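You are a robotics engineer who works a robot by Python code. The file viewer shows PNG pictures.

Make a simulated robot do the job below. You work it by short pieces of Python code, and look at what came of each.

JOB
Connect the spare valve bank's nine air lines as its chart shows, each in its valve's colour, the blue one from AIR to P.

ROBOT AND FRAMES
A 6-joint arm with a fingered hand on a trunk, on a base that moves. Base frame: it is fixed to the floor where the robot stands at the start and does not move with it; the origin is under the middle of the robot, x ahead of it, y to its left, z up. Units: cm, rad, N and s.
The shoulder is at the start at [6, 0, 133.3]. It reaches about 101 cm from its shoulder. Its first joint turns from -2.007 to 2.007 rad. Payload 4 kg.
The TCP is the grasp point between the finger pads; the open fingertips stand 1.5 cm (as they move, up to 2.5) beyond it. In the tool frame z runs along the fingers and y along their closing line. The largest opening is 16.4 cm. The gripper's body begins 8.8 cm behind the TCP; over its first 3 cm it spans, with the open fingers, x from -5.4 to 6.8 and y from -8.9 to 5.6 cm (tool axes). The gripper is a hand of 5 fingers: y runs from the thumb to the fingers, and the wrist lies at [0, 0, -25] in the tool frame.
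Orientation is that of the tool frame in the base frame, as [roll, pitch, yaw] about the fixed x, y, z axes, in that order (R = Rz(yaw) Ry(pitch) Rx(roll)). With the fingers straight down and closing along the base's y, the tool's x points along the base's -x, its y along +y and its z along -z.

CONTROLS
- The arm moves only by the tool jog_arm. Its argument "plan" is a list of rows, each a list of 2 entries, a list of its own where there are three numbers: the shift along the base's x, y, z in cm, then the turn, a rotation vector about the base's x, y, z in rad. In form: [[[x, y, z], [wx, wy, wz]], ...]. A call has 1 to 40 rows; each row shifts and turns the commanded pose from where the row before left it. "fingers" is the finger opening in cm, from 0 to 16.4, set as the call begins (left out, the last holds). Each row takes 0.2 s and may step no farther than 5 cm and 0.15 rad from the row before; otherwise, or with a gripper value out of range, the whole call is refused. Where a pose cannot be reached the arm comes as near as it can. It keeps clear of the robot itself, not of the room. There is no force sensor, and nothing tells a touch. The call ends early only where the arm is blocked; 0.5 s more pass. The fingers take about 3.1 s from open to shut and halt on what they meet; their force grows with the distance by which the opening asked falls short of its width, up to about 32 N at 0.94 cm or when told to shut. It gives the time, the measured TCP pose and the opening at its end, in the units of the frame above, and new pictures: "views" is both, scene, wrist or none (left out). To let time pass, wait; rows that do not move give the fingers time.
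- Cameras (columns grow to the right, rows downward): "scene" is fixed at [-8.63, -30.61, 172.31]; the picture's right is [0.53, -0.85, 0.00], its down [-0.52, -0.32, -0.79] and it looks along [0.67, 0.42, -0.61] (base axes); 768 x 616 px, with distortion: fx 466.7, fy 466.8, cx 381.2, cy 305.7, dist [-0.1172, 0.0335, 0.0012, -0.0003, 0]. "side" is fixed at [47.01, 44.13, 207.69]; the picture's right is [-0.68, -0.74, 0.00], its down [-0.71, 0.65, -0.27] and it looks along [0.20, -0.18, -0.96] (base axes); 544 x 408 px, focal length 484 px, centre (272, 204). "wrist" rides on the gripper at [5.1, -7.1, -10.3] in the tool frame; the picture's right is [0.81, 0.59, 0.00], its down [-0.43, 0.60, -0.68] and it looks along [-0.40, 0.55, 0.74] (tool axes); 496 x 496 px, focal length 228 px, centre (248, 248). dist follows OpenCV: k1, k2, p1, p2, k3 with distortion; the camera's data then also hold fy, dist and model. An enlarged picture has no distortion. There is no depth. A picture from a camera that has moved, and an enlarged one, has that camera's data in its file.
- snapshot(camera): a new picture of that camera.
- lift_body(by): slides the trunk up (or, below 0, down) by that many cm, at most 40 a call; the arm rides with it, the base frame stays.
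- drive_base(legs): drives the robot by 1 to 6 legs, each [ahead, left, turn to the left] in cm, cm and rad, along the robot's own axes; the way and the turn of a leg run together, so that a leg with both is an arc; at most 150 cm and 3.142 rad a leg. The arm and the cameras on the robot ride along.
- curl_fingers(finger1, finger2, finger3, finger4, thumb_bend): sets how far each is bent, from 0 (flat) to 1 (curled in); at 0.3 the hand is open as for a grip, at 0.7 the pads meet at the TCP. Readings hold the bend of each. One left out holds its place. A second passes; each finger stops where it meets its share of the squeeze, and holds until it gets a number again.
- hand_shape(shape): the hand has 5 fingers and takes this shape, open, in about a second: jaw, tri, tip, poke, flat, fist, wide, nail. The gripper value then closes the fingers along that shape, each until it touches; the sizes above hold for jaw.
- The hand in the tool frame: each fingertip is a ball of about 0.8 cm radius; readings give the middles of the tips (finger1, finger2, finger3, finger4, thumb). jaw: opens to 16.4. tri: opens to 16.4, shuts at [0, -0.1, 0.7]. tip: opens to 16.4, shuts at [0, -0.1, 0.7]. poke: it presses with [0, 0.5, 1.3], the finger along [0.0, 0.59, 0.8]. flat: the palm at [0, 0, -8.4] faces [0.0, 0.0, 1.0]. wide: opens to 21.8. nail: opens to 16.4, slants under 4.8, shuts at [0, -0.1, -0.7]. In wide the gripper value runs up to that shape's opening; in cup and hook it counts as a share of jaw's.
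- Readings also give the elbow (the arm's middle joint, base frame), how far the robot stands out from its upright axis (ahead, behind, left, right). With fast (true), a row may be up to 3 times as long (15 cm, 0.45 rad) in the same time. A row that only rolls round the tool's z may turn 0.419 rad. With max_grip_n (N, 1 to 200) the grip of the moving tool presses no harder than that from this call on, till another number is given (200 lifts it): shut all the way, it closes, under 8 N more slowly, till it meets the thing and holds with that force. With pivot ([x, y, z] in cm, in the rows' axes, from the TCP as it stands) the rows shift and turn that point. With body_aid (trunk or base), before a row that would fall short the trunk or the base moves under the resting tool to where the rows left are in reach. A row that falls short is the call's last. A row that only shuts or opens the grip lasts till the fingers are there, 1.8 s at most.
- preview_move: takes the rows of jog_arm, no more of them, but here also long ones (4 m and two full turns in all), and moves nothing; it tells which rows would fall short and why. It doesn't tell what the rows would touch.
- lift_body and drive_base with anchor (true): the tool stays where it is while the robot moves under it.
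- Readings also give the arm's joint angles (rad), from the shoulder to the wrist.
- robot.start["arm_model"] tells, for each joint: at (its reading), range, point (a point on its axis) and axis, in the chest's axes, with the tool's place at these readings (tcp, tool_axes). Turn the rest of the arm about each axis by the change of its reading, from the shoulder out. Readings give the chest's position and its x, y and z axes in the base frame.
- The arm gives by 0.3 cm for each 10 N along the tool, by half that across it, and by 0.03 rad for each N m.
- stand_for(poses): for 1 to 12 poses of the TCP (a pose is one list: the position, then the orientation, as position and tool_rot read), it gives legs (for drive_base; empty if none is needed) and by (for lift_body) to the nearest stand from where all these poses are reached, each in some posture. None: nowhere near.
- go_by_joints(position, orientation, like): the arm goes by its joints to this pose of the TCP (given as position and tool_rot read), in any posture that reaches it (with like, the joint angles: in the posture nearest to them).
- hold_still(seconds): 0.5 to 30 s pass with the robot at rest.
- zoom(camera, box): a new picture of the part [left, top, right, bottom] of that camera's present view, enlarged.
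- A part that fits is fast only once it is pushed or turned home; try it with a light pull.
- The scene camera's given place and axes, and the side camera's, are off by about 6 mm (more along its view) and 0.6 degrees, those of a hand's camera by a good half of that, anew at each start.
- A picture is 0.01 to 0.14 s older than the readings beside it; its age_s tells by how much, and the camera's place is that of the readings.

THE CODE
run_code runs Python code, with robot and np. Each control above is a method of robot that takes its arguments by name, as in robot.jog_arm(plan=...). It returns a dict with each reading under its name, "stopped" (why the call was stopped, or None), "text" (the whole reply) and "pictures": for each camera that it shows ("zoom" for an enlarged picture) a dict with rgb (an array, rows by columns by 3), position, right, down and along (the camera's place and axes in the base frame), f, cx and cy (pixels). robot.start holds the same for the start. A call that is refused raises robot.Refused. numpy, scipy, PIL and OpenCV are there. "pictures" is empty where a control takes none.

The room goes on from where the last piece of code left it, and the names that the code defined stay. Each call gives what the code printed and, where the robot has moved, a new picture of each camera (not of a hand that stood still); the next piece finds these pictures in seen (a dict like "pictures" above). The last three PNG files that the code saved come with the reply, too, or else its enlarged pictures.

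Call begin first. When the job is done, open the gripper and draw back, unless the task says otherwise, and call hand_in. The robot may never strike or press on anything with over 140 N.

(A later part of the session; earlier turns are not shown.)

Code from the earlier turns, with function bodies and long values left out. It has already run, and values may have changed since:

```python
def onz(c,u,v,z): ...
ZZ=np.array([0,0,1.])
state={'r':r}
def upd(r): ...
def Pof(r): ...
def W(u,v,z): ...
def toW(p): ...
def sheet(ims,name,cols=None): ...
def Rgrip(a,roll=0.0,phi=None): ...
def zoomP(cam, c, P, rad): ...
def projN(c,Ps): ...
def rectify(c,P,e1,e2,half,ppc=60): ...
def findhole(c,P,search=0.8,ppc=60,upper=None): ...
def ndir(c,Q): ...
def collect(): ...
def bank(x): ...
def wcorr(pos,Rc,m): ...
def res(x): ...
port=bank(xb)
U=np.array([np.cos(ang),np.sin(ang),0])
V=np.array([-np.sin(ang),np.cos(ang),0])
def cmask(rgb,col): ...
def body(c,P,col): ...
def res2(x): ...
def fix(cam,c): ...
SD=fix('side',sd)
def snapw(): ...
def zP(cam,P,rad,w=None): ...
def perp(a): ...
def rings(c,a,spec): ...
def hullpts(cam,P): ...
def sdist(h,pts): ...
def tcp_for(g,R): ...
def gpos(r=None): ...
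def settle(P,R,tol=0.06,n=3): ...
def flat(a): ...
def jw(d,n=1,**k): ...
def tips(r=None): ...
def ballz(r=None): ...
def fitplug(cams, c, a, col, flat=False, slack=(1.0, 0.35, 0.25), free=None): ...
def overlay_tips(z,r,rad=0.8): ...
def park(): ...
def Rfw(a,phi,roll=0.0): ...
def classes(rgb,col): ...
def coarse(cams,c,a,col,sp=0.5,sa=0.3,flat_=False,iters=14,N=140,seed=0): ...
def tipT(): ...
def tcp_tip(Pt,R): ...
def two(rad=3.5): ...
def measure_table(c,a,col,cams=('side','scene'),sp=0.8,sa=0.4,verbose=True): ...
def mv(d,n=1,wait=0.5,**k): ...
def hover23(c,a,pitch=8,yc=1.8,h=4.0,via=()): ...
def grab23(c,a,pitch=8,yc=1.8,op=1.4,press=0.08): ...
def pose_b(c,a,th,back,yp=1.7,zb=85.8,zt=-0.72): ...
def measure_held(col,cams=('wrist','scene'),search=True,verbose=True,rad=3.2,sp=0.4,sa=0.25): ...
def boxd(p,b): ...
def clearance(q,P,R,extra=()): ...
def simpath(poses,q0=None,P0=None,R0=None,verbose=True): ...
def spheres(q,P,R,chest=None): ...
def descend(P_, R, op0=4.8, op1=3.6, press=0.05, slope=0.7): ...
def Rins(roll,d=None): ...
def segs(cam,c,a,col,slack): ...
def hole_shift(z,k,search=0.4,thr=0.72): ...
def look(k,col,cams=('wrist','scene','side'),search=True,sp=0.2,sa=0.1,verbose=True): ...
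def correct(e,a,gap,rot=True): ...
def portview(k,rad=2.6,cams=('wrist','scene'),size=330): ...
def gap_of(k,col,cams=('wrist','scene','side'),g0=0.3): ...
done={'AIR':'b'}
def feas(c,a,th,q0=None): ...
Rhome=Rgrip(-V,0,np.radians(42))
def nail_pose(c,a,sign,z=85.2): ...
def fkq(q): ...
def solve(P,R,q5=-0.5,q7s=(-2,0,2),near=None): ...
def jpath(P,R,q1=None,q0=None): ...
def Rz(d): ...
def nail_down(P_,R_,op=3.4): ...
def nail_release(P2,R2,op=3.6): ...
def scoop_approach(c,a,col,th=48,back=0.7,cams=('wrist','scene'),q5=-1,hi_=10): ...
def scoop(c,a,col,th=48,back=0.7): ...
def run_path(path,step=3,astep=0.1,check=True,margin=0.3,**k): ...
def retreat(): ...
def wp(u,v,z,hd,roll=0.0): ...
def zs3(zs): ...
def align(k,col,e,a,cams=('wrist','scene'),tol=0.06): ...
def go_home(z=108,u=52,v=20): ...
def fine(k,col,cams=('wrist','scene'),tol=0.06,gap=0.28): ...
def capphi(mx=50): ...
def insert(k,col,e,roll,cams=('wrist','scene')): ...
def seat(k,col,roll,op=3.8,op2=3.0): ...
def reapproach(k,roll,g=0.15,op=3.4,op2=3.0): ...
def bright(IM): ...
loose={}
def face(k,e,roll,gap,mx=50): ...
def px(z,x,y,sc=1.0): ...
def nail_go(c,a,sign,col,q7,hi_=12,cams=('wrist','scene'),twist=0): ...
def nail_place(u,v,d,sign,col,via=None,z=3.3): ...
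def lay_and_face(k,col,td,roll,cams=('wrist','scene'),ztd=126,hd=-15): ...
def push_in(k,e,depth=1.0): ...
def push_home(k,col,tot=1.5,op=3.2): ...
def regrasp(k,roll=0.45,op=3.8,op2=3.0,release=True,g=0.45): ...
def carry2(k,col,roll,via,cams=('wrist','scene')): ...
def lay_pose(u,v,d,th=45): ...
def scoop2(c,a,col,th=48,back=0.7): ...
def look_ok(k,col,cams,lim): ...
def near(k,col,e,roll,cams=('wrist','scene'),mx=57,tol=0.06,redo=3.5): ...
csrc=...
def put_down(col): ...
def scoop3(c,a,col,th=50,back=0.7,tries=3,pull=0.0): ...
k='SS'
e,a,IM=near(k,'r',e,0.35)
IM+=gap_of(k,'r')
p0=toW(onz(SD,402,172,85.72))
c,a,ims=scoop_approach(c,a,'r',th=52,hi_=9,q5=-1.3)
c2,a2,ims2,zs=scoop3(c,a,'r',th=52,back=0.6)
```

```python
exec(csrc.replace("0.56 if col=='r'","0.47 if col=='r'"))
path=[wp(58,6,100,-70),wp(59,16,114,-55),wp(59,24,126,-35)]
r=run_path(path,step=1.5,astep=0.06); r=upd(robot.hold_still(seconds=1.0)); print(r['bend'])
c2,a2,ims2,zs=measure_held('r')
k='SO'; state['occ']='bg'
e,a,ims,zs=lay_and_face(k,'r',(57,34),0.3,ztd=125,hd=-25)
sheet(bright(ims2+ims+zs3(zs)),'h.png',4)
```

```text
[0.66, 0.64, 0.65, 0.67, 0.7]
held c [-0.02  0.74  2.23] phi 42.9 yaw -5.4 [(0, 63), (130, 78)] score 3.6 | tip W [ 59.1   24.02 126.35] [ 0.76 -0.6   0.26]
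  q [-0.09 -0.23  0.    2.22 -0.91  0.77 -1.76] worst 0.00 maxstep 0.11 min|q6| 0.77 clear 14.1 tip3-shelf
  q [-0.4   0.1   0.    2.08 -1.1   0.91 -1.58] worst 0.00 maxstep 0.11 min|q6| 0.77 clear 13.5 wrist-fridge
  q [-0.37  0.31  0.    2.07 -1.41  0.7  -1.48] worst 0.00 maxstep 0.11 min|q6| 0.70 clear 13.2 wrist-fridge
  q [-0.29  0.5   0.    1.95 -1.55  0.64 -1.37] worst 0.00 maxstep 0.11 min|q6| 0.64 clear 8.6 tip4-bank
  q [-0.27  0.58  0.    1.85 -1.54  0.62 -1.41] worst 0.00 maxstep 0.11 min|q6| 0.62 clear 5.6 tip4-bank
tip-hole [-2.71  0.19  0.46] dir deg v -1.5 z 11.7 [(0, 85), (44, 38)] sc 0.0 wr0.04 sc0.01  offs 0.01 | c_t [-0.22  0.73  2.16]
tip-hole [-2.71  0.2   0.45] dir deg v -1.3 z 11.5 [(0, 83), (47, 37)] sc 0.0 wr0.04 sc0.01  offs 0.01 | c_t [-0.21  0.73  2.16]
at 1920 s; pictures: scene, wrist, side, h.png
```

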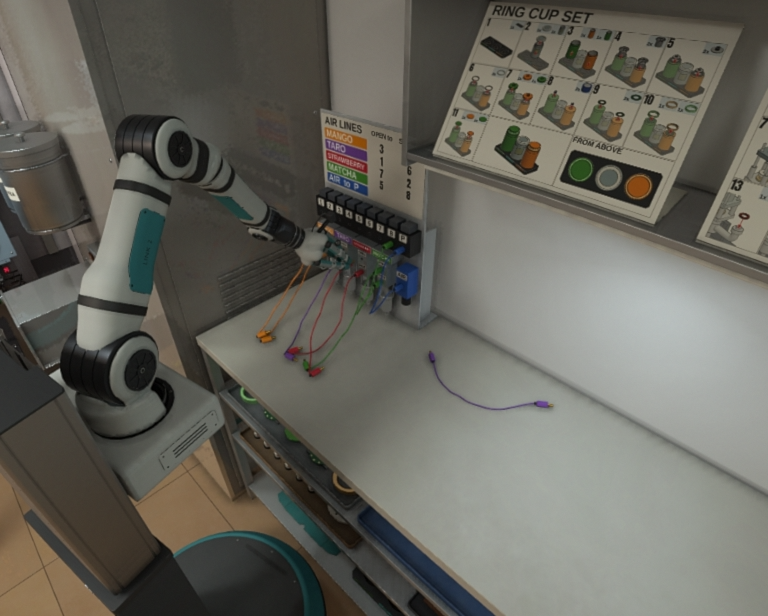

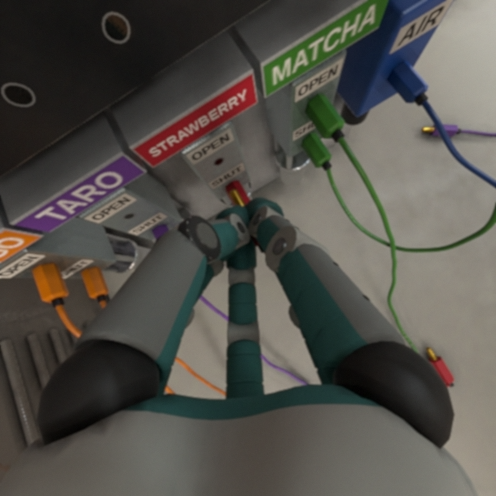

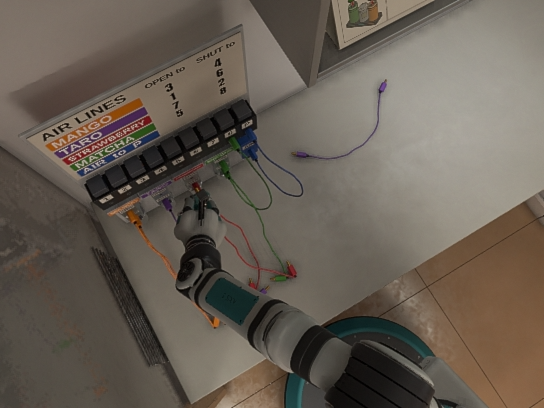

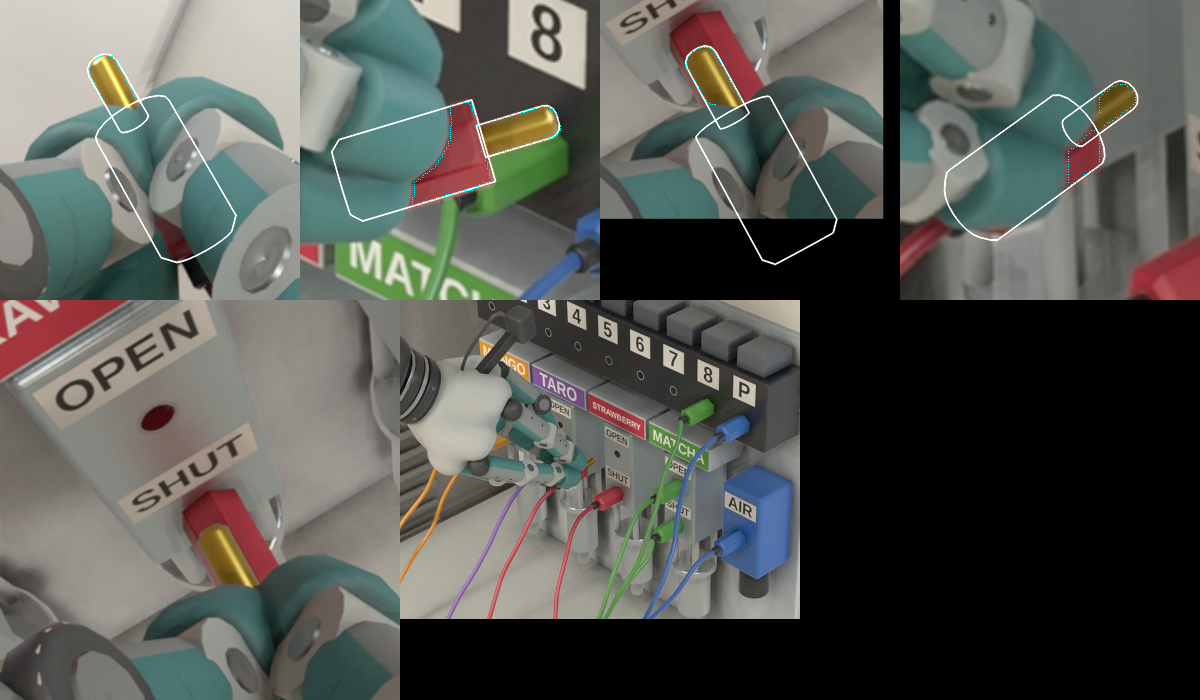

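```python
e,a,IM=near(k,'r',e,0.35,mx=54)
if np.linalg.norm(e[1:])<0.08 and a@U>np.cos(np.radians(4.5)): IM+=push_in(k,e)
sheet(bright(IM+gap_of(k,'r')),'h.png',4)
```

```text
tip-hole [-1.27  0.14  0.06] dir deg v 0.5 z -1.4 [(0, 84), (45, 26)] sc 0.0 wr0.04 sc0.01  offs 0.03 | c_t [-0.15  0.72  2.24]
tip-hole [-0.26  0.02 -0.03] dir deg v 0.5 z -1.3 [(0, 81), (44, 26)] sc 0.0 wr0.05 sc0.02  offs 0.03 | c_t [-0.26  0.74  2.29]
pitch 53.7 cam [ 72.03  51.38 120.5 ] [-0.211, 0.63, 0.0, 1.642, -1.033, 0.623, -2.032]
pushed [ 0.59 -0.06 -0.11] [ 1.06 -0.1   0.05] want 1.26 [0.66, 0.64, 0.65, 0.68, 0.7]
at 1934 s; pictures: scene, wrist, side, h.png
```

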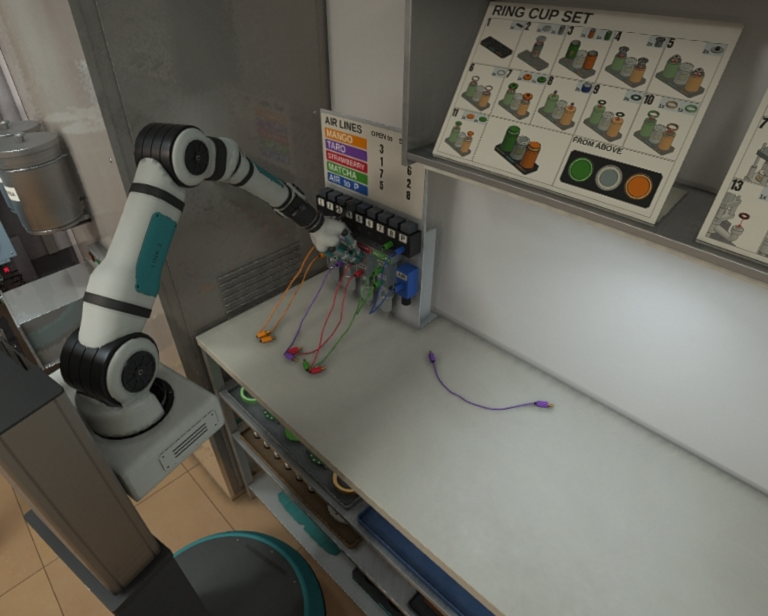

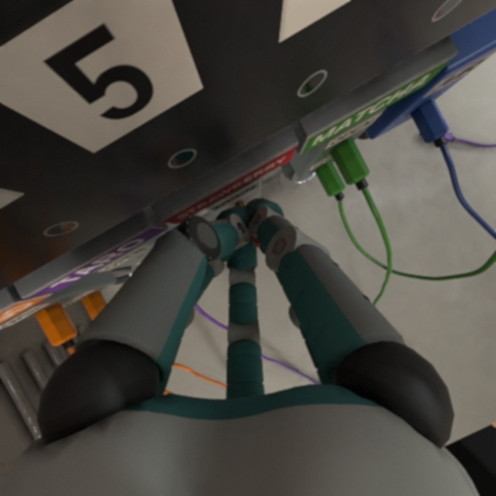

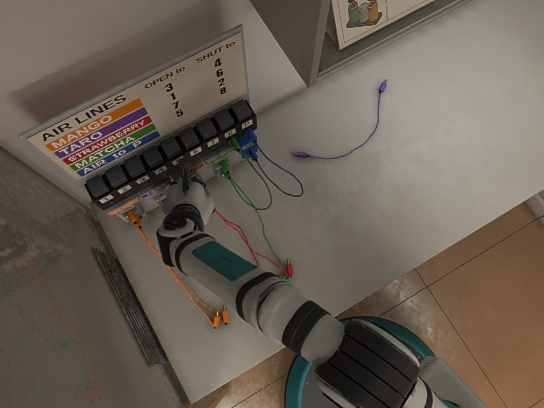

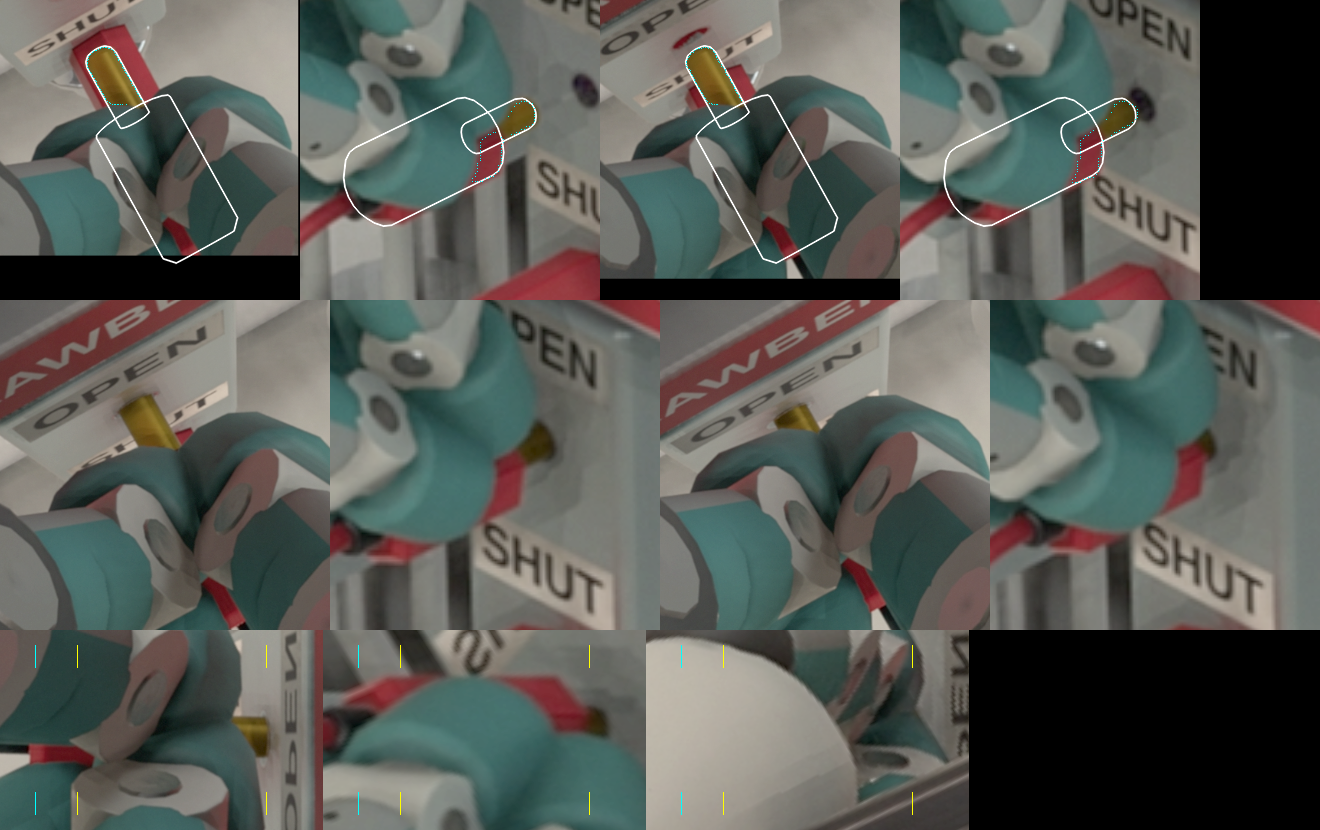

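```python
def regrasp(k,roll=0.45,op=3.8,op2=3.0,release=True,g=0.5):
    if release: r=mv(-0.4*U,2,fingers=2.4); r=mv(-0.65*U,2,fingers=op)
    Rr=Rgrip(U,roll,np.radians(25)); Pc=port[k]-(g+1.35+0.35)*U-Rr@np.array([0,0,0.7])
    r=run_path([(Pc-0.9*U,Rr)],step=0.4,astep=0.03,margin=-1); r=settle(Pc-0.9*U,Rr,n=1)
    r=mv(Pc-Pof(r),3,fingers=op2); r=settle(Pc,Rr,tol=0.12,n=2)
    state['Pc']=Pc; state['Rr']=Rr; print('regrasp err',toW(Pof(r)-Pc),r['joint angles']); return r
r=mv(0.15*U,1)
r=regrasp(k,roll=0.25,g=0.6)
sheet(bright(gap_of(k,'r')),'h.png',3)
```

```text
regrasp err [-0.01 -0.02  0.  ] [-0.176, 0.668, 0.0, 1.937, -2.409, 0.709, -0.66]
at 1948 s; pictures: scene, wrist, side, h.png
```

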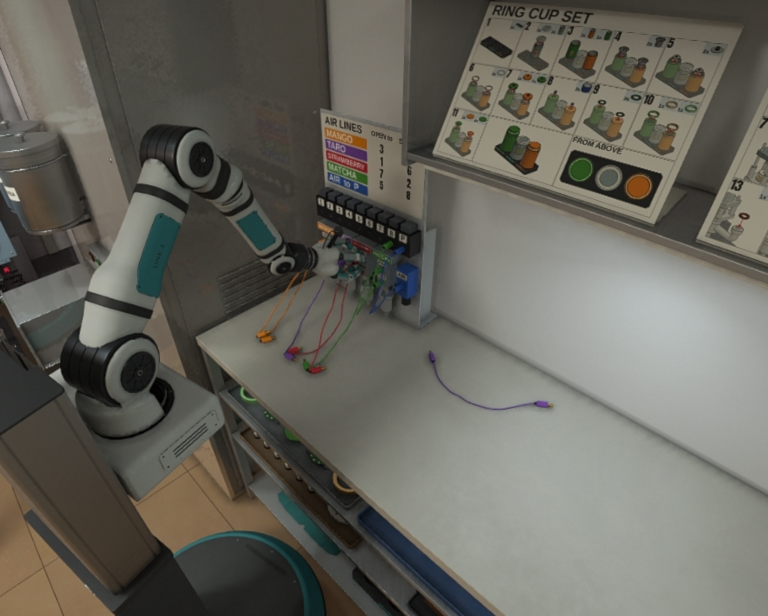

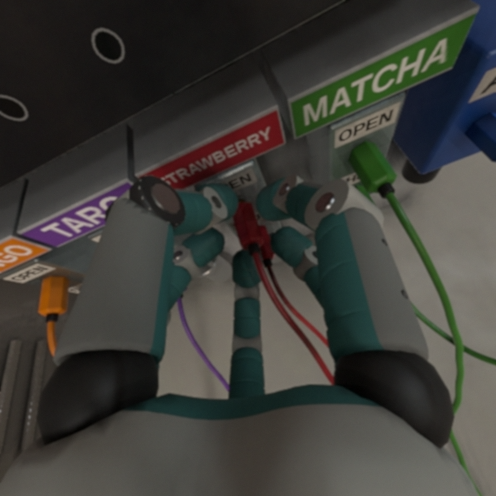

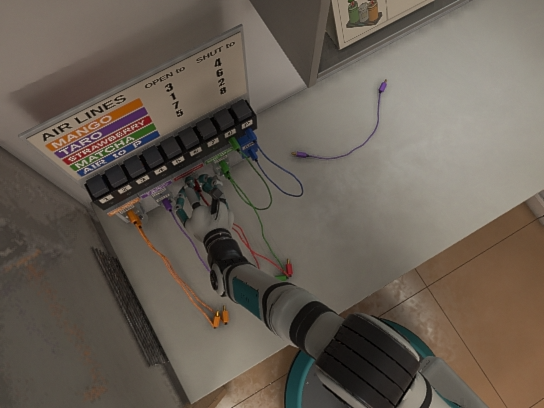

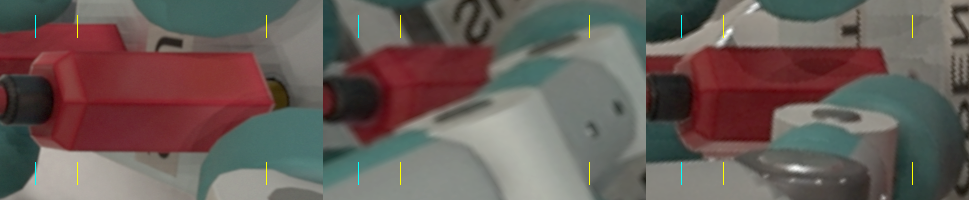

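```python
IM=push_home(k,'r',tot=1.8)
r=retreat(); IM+=gap_of(k,'r')
r=go_home(u=48,v=10,z=108); state['occ']=''; state['pinh']=36; state['pins']=0.45
for n,(x,y),d in [('p2r',(383,87),0.75*U-0.65*V),('p2l',(301,154),0.6*U+0.8*V)]:
    p0=toW(onz(SD,x,y,85.72)); c,a,ims=measure_table(W(*p0),d,'p',cams=('side','scene'),sp=0.8,sa=0.3); loose[n]=(c,a); IM+=ims
    for th in (48,52):
        P_,Rb=pose_b(c,a,th,0.7,zb=85.9,zt=0.7); print(n,th,solve(P_,Rb,q5=-1.5),solve(P_+8*ZZ,Rb,q5=-1.5),feas(c,a,th))
sheet(bright(IM),'h.png',3)
```

```text
grip 1.07 [0.68, 0.67, 0.69, 0.69, 0.67] [-0.01  0.09  0.27]
[ 0.02  0.04 -0.02] [ 0.34 -0.07 -0.1 ] [ 0.38 -0.03  0.07] [ 0.74 -0.03 -0.09] [ 0.78 -0.04 -0.09] [ 0.89 -0.02 -0.08]
relaxed [ 0.8  -0.08 -0.11]
plug [79.73 -7.82 85.71] [ 0.55 -0.83 -0.02] [(153, 36), (180, 59)] score 10.4
p2r 48 [ 0.62  1.34  0.    0.89 -1.22  0.45 -1.55] [ 0.62  1.17  0.    1.   -1.1   0.47 -1.67] ((np.float64(0.68383119220747), 115, array([ 0.62,  1.19,  0.  ,  0.98, -1.13,  0.47, -1.65])), array([ 69.37,   7.7 , 104.36]))
p2r 52 [ 0.61  1.33  0.    0.94 -1.46  0.46 -1.3 ] [ 0.61  1.16  0.    1.05 -1.34  0.47 -1.43] ((np.float64(0.7387012056113986), 115, array([ 0.61,  1.19,  0.  ,  1.04, -1.37,  0.46, -1.4 ])), array([ 68.68,   8.74, 103.06]))
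plug [73.88 22.28 85.72] [ 0.65  0.76 -0.04] [(166, 63), (145, 24)] score 9.0
p2l 48 [0.66 1.13 0.   1.31 1.2  0.88 0.93] [0.66 0.97 0.   1.39 1.13 0.91 1.03] ((np.float64(0.5539353201728301), 133, array([ 0.66,  1.41,  0.  ,  1.09, -1.9 , -0.86, -2.28])), array([ 61.77,   8.08, 104.36]))
p2l 52 [0.68 1.16 0.   1.31 1.27 0.93 0.86] [0.68 0.99 0.   1.39 1.21 0.96 0.96] ((np.float64(0.4989909764690085), 133, array([ 0.68,  1.44,  0.  ,  1.07, -1.84, -0.91, -2.34])), array([ 60.96,   7.14, 103.06]))
at 1971 s; pictures: scene, wrist, side, h.png
```

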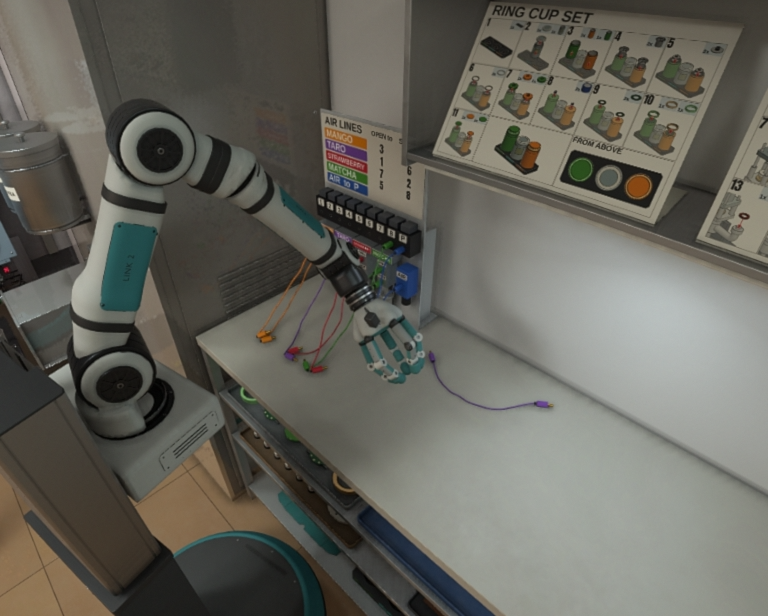

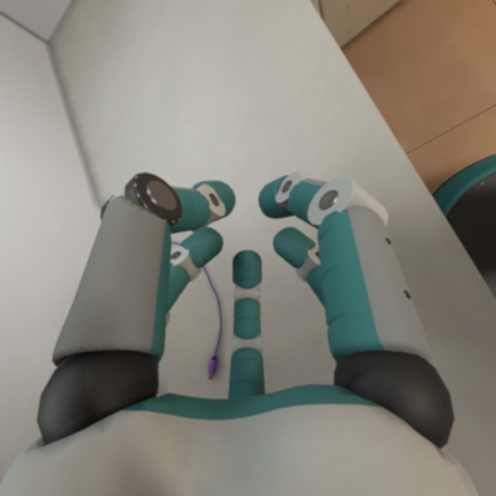

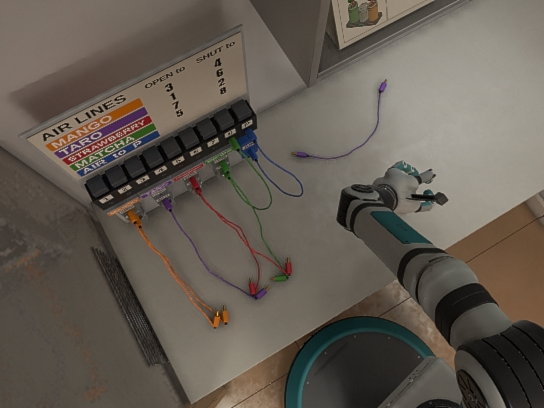

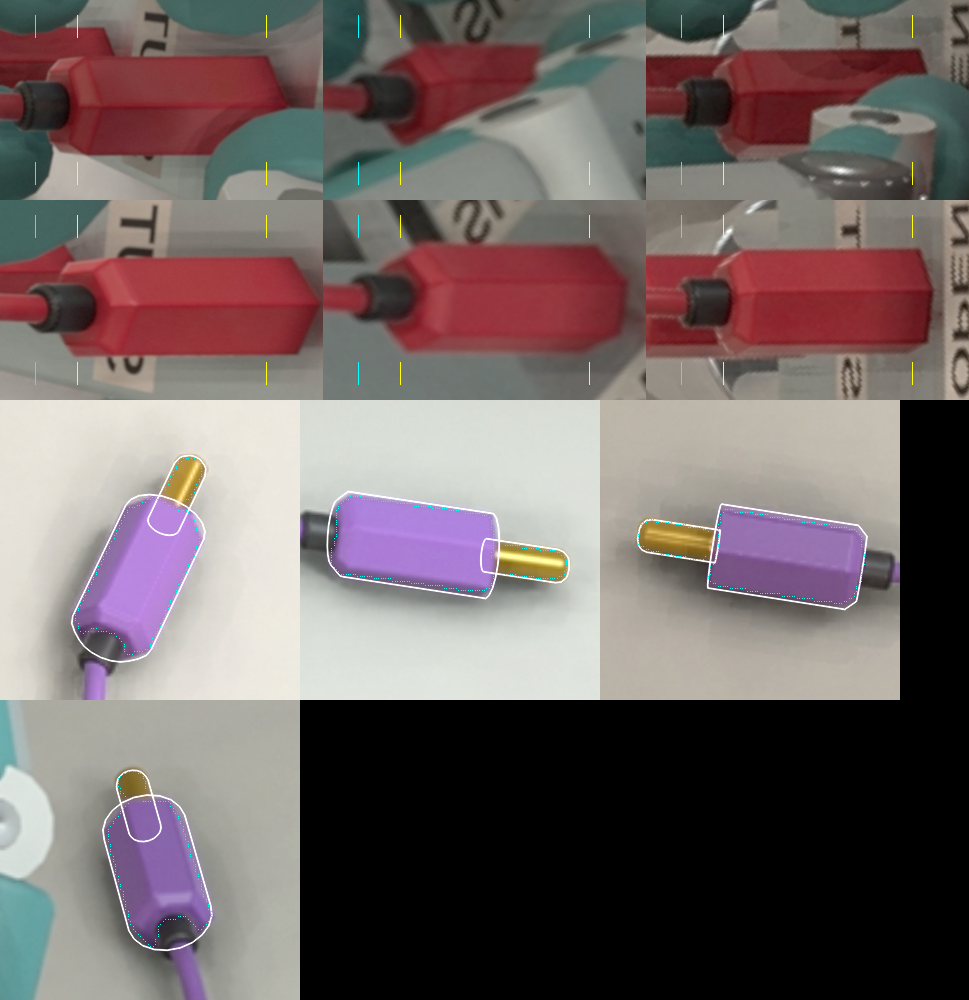

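```python
done['SO']='r'
r=run_path([(W(62,-2,102),Rhome)])
c,a,ims=scoop_approach(*loose['p2r'],'p',th=52,hi_=9,q5=-1.4)
c2,a2,ims2,zs=scoop3(c,a,'p',th=52,back=0.7)
sheet(ims+ims2+two(),'h.png',4)
```

```text
plug [79.66 -7.84 85.74] [ 0.56 -0.83 -0.02] [(173, 111), (153, 60)] score 7.9
down [-0.19 -0.03  0.37] [3.25 1.02 1.08 3.37 4.59]
w 2.01 0.01 [0.66, 0.65, 0.65, 0.66, 0.7]
w 0.01 [0.68, 0.65, 0.65, 0.68, 0.7] [[0.47, 0.02, 0.93], [1.1, 0.98, 1.06], [-0.77, 0.59, 1.21], [-0.89, -0.4, 0.82], [0.04, -0.99, 0.81]]
held c [-0.44  0.51  2.66] phi 35.9 yaw -11.5 [(0, 48), (105, 51)] score 2.8 | tip W [ 82.85 -10.89  88.1 ] [ 0.72 -0.69 -0.03]
at 1990 s; pictures: scene, wrist, side, h.png
```

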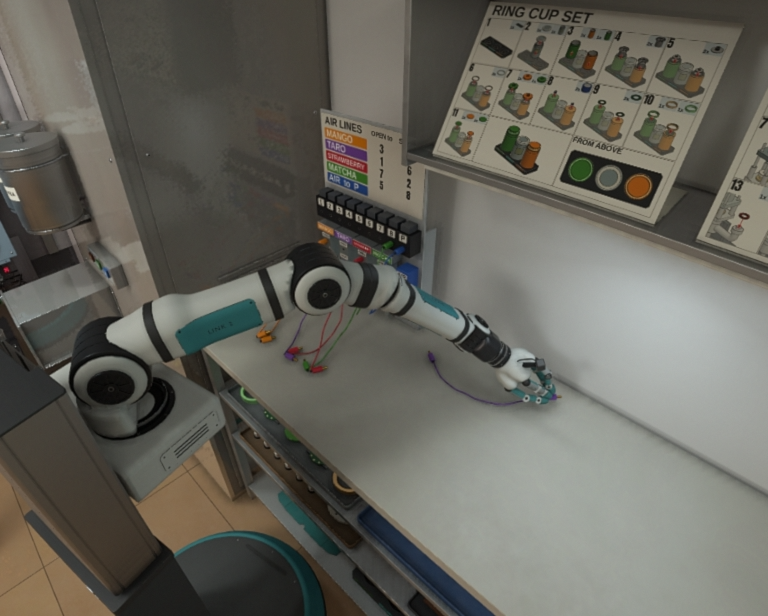

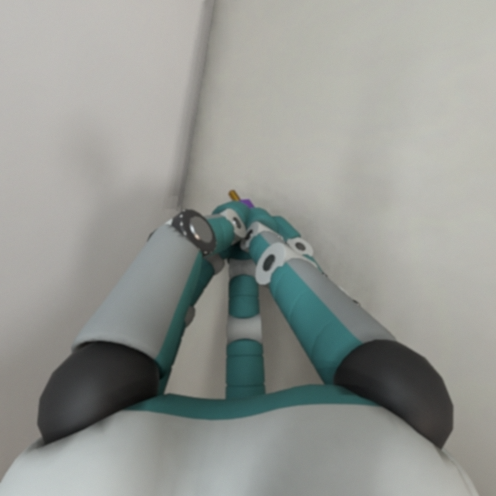

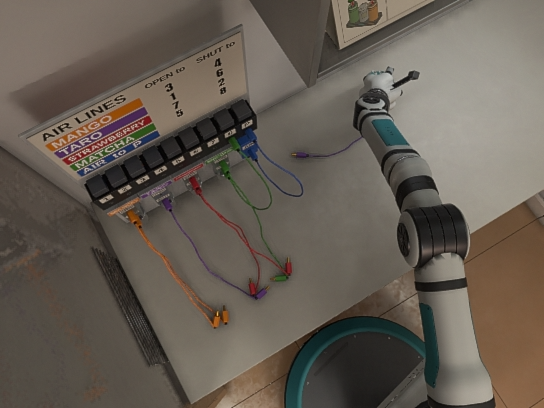

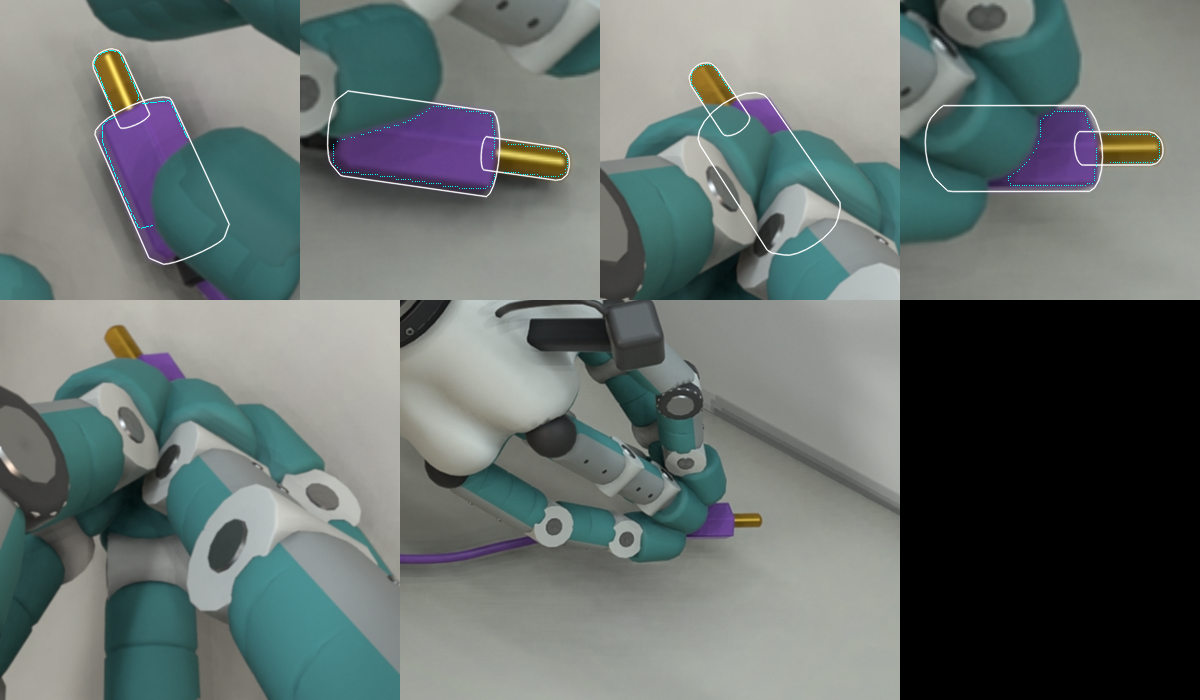

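```python
r=state['r']; R1=Rgrip(flat(-V+0.15*U),0,np.radians(38)); P1=W(60,-12,0)+ZZ*Pof(r)[2]
r=run_path([(P1,R1)],step=1.5,astep=0.06); r=upd(robot.hold_still(seconds=0.5))
c2,a2,ims2,zs=measure_held('p')
c,a,ims=put_down('p')
c,a,ims=scoop_approach(c,a,'p',th=52,hi_=6,q5=-1.4)
c2,a2,ims3,zs=scoop3(c,a,'p',th=52,back=0.6)
sheet(ims2+ims+ims3+two(),'h.png',4)
```

```text
held c [-0.39  0.67  2.66] phi 43.3 yaw -5.9 [(38, 57), (130, 71)] score 4.0 | tip W [ 61.2  -16.27  88.47] [ 0.25 -0.96  0.09]
plug [ 59.73 -12.52  85.73] [ 0.23 -0.97 -0.  ] [(180, 125), (183, 68)] score 9.3
plug [ 59.74 -12.5   85.68] [ 0.23 -0.97  0.01] [(215, 105), (155, 70)] score 8.0
down [0.06 0.05 0.5 ] [3.35 1.05 1.13 3.39 4.82]
w 2.25 2.16 [0.71, 0.68, 0.68, 0.71, 0.65]
plug [ 60.17 -12.7   85.6 ] [ 0.22 -0.98  0.02] [(228, 100), (157, 70)] score 8.4
down [ 0.02 -0.02  0.33] [3.19 0.99 1.08 3.23 4.73]
w 2.0 0.0 [0.66, 0.65, 0.65, 0.65, 0.7]
w 0.0 [0.67, 0.65, 0.65, 0.66, 0.7] [[0.73, -0.12, 1.05], [1.2, 0.89, 0.96], [-0.95, 0.8, 1.09], [-0.77, -0.19, 1.06], [0.03, -1.01, 0.88]]
held c [0.12 0.9  2.07] phi 37.5 yaw 3.2 [(0, 65), (89, 66)] score 3.1 | tip W [ 60.94 -16.49  88.45] [ 0.16 -0.99 -0.  ]
at 2030 s; pictures: scene, wrist, side, h.png
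```

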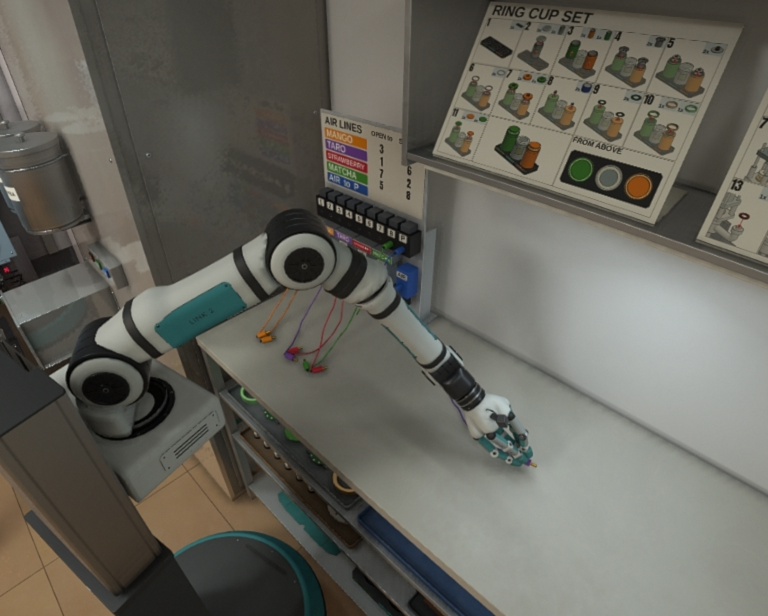

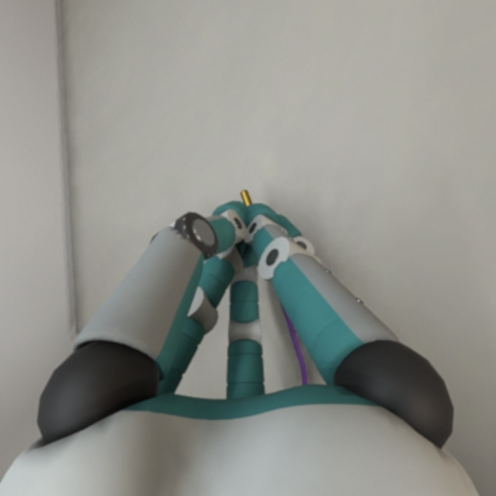

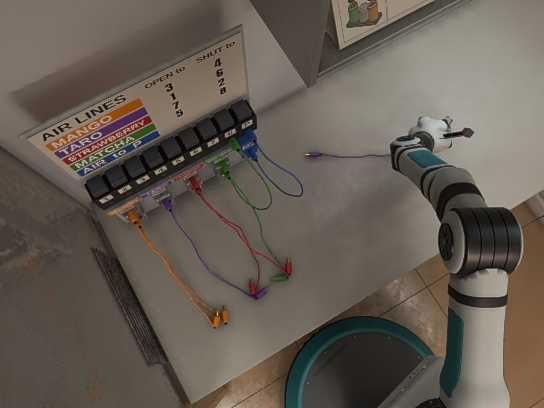

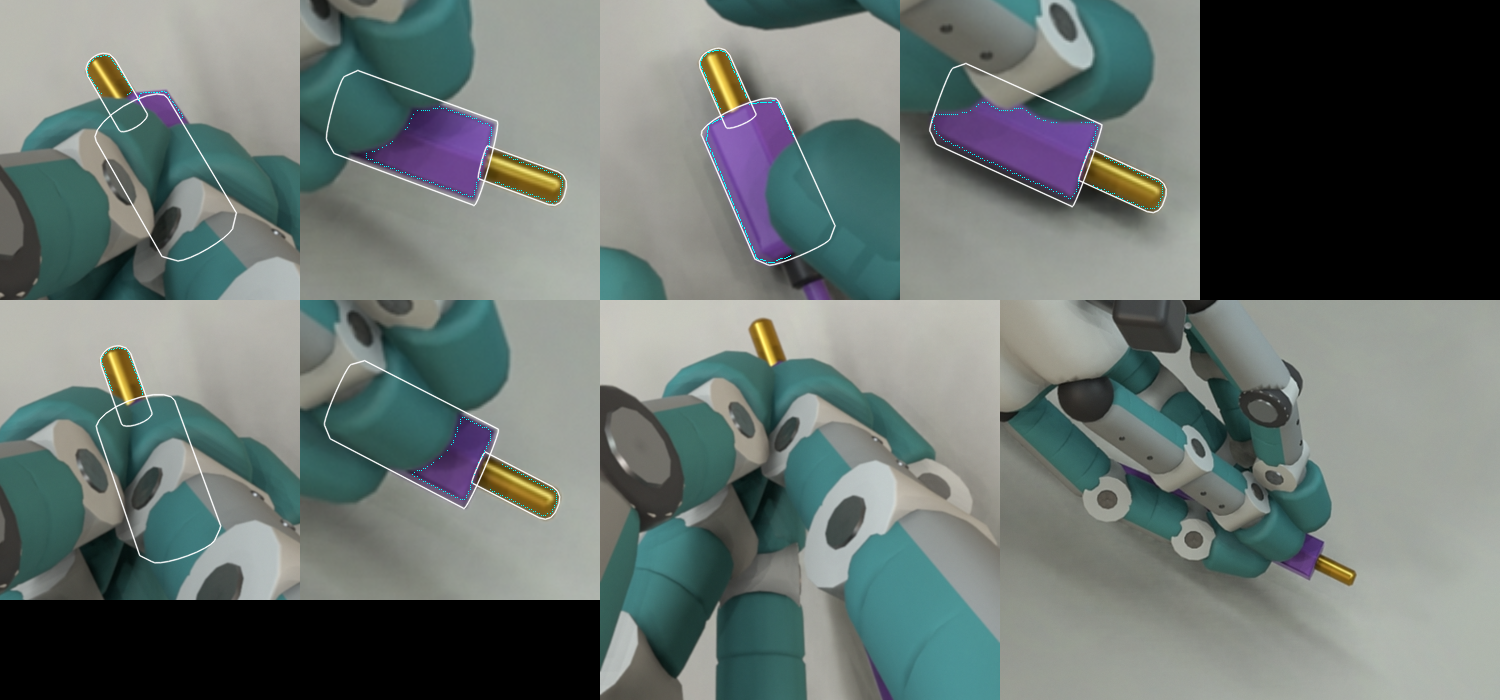

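```python
path=[wp(61,-4,100,-75),wp(61,8,114,-55),wp(59,22,128,-40)]
r=run_path(path,step=1.5,astep=0.06); r=upd(robot.hold_still(seconds=1.0)); print(r['bend'])
c2,a2,ims2,zs=measure_held('p')
p2=[wp(58,38,129,-28),wp(59,53,129,-10)]; simpath(p2)
r=run_path(p2,step=1.2,astep=0.05)
k='TO'; state['occ']='bgr'
e,a,ims,zs=lay_and_face(k,'p',(60,54),0.15,ztd=127,hd=-8)
sheet(bright(ims2+ims+zs3(zs)),'h.png',4)
```

```text
[0.67, 0.65, 0.65, 0.66, 0.7]
held c [-0.05  0.83  2.32] phi 54.5 yaw 1.1 [(0, 72), (68, 77)] score 3.7 | tip W [ 59.    22.08 128.75] [ 0.75 -0.59  0.29]
  q [-0.07 -0.17  0.    1.96 -0.52  0.93 -2.16] worst 0.00 maxstep 0.09 min|q6| 0.68 clear 11.6 tip4-shelf
  q [-0.3  -0.08  0.    1.88 -0.48  0.89 -2.25] worst 0.00 maxstep 0.09 min|q6| 0.68 clear 11.6 tip4-shelf
  q [-0.3  -0.04  0.    1.89 -0.48  0.83 -2.26] worst 0.00 maxstep 0.05 min|q6| 0.83 clear 17.3 wrist-fridge
  q [-0.39  0.18  0.    1.81 -0.63  0.79 -2.13] worst 0.00 maxstep 0.06 min|q6| 0.79 clear 10.4 wrist-fridge
  q [-0.34  0.4   0.    1.78 -0.77  0.6  -2.09] worst 0.00 maxstep 0.06 min|q6| 0.60 clear 10.0 tip4-bank
  q [-0.3   0.52  0.    1.76 -0.87  0.52 -1.99] worst 0.00 maxstep 0.06 min|q6| 0.52 clear 7.8 tip4-bank
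  q [-0.28  0.6   0.    1.66 -0.84  0.51 -2.05] worst 0.00 maxstep 0.06 min|q6| 0.51 clear 4.8 tip4-bank
tip-hole [-2.89  0.06  0.23] dir deg v 1.4 z 5.3 [(0, 68), (0, 31)] sc 0.0 wr0.07 sc0.01  offs 0.02 | c_t [-0.12  0.72  2.43]
tip-hole [-2.89  0.05  0.24] dir deg v 1.2 z 5.2 [(0, 68), (0, 37)] sc 0.0 wr0.07 sc0.01  offs 0.02 | c_t [-0.11  0.71  2.41]
at 2063 s; pictures: scene, wrist, side, h.png
```

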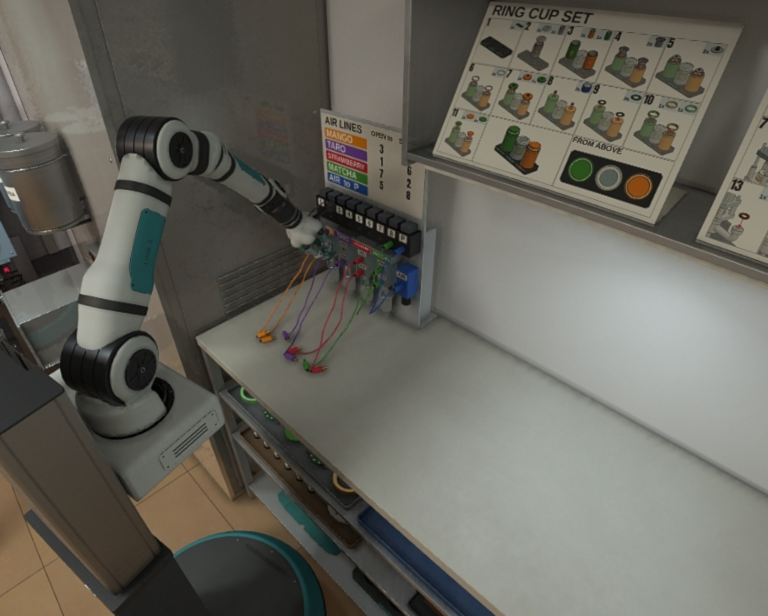

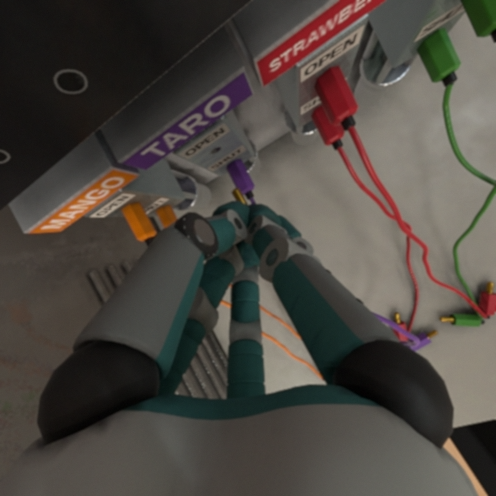

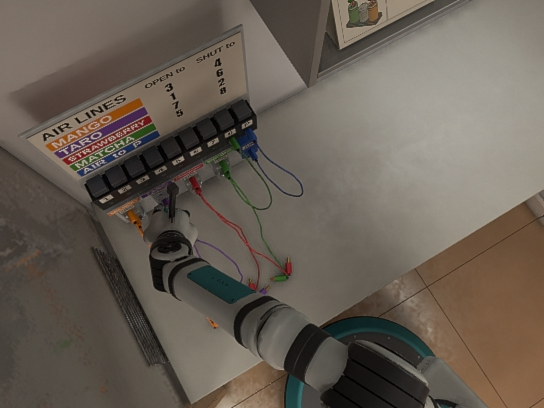

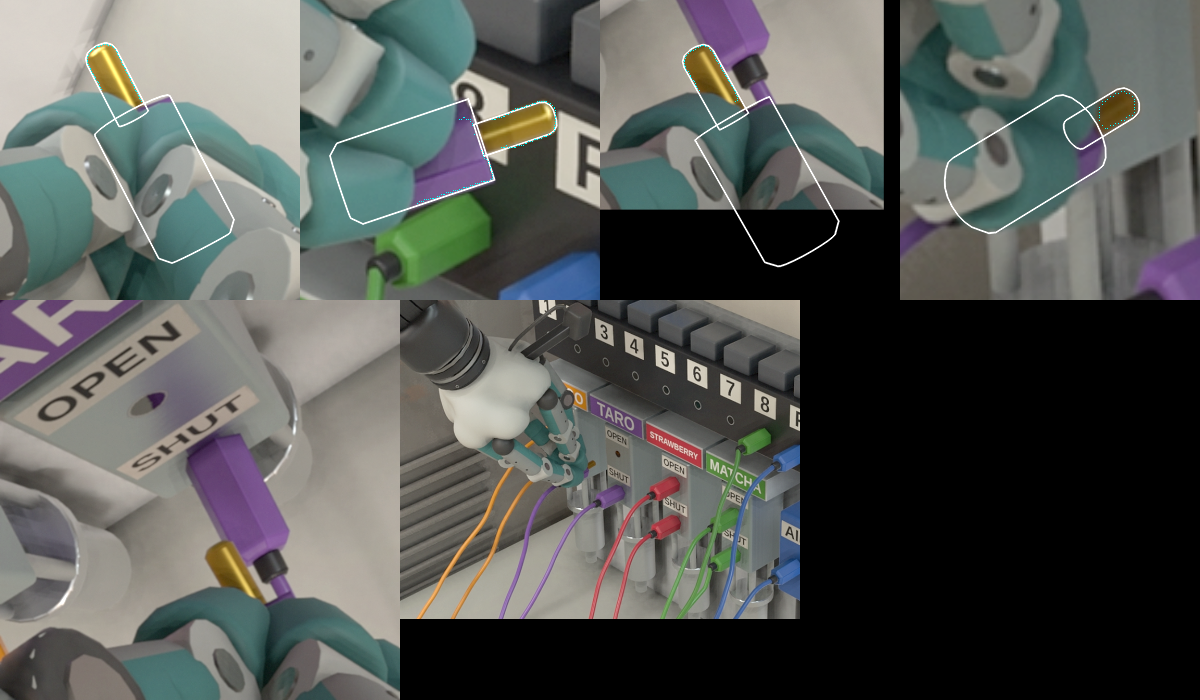

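```python
e,a,IM=near(k,'p',e,0.3,mx=58.5,tol=0.05)
if np.linalg.norm(e[1:])<0.08 and a@U>np.cos(np.radians(4.5)): IM+=push_in(k,e,0.9)
sheet(bright(IM+gap_of(k,'p')),'h.png',4)
```

```text
tip-hole [-1.17  0.02  0.01] dir deg v -1.2 z 2.0 [(0, 67), (28, 34)] sc 0.0 wr0.06 sc0.01  offs 0.02 | c_t [-0.14  0.71  2.25]
tip-hole [-0.27  0.    0.03] dir deg v -1.3 z 2.0 [(0, 68), (27, 39)] sc 0.0 wr0.08 sc0.01  offs 0.03 | c_t [-0.07  0.74  2.36]
pitch 58.6 cam [ 73.47  58.47 120.42] [-0.297, 0.726, 0.0, 1.429, -0.752, 0.747, -2.225]
pushed [ 0.63 -0.07  0.01] [ 1.21 -0.16 -0.03] want 1.17 [0.67, 0.65, 0.65, 0.66, 0.7]
at 2078 s; pictures: scene, wrist, side, h.png
```

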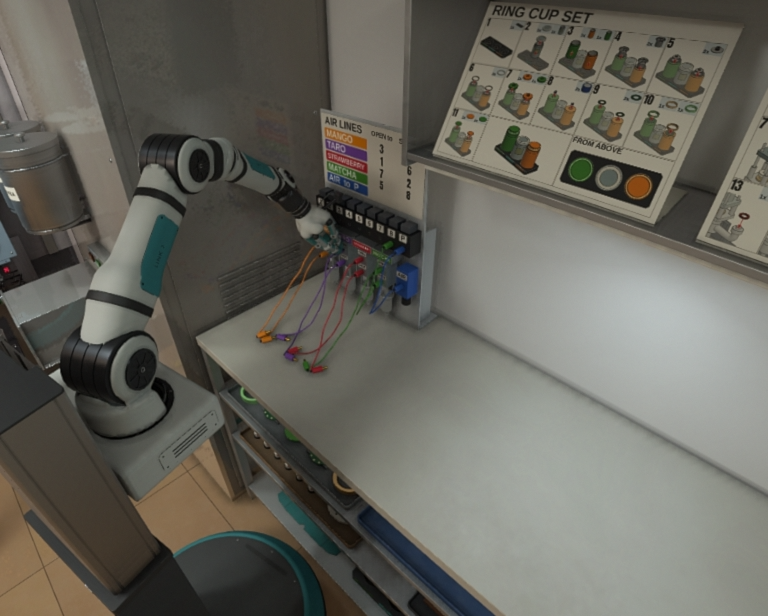

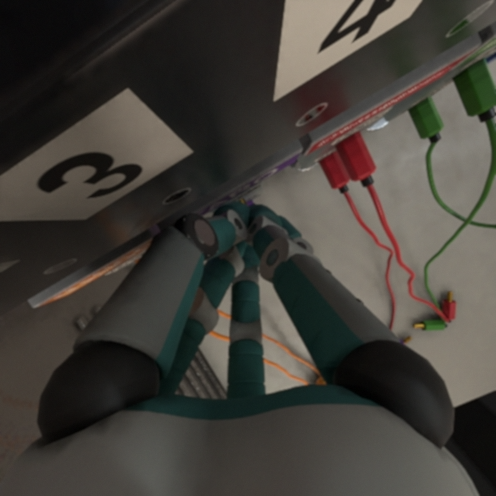

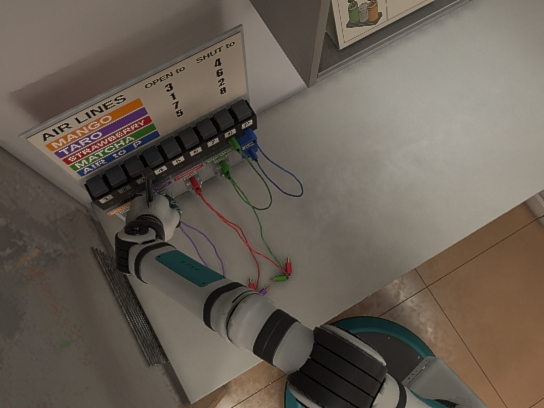

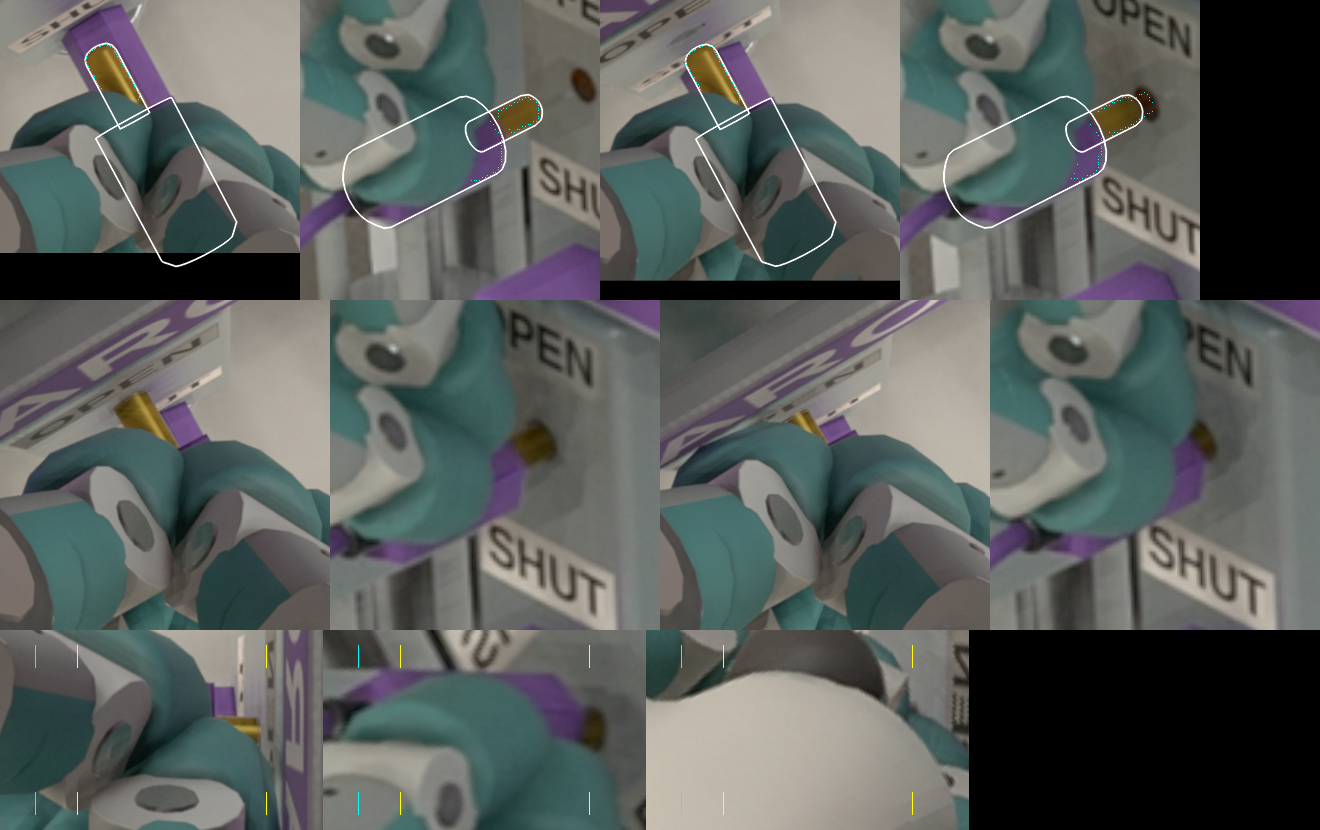

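```python
r=regrasp(k,roll=0.15,g=0.6); IM=gap_of(k,'p')
IM+=push_home(k,'p',tot=1.8)
r=retreat(); IM+=gap_of(k,'p')
sheet(bright(IM),'h.png',3)
```

```text
regrasp err [ 0.09 -0.01  0.06] [-0.298, 0.721, 0.0, 1.829, -2.244, 0.7, -0.665]
grip 1.14 [0.69, 0.68, 0.68, 0.69, 0.67] [ 0.23 -0.12  0.16]
[-0.05  0.16 -0.12] [0.12 0.08 0.  ] [0.2  0.15 0.07] [0.62 0.12 0.07] [ 0.73  0.16 -0.07] [ 0.79  0.15 -0.07]
relaxed [ 0.7   0.15 -0.08]
at 2108 s; pictures: scene, wrist, side, h.png
```

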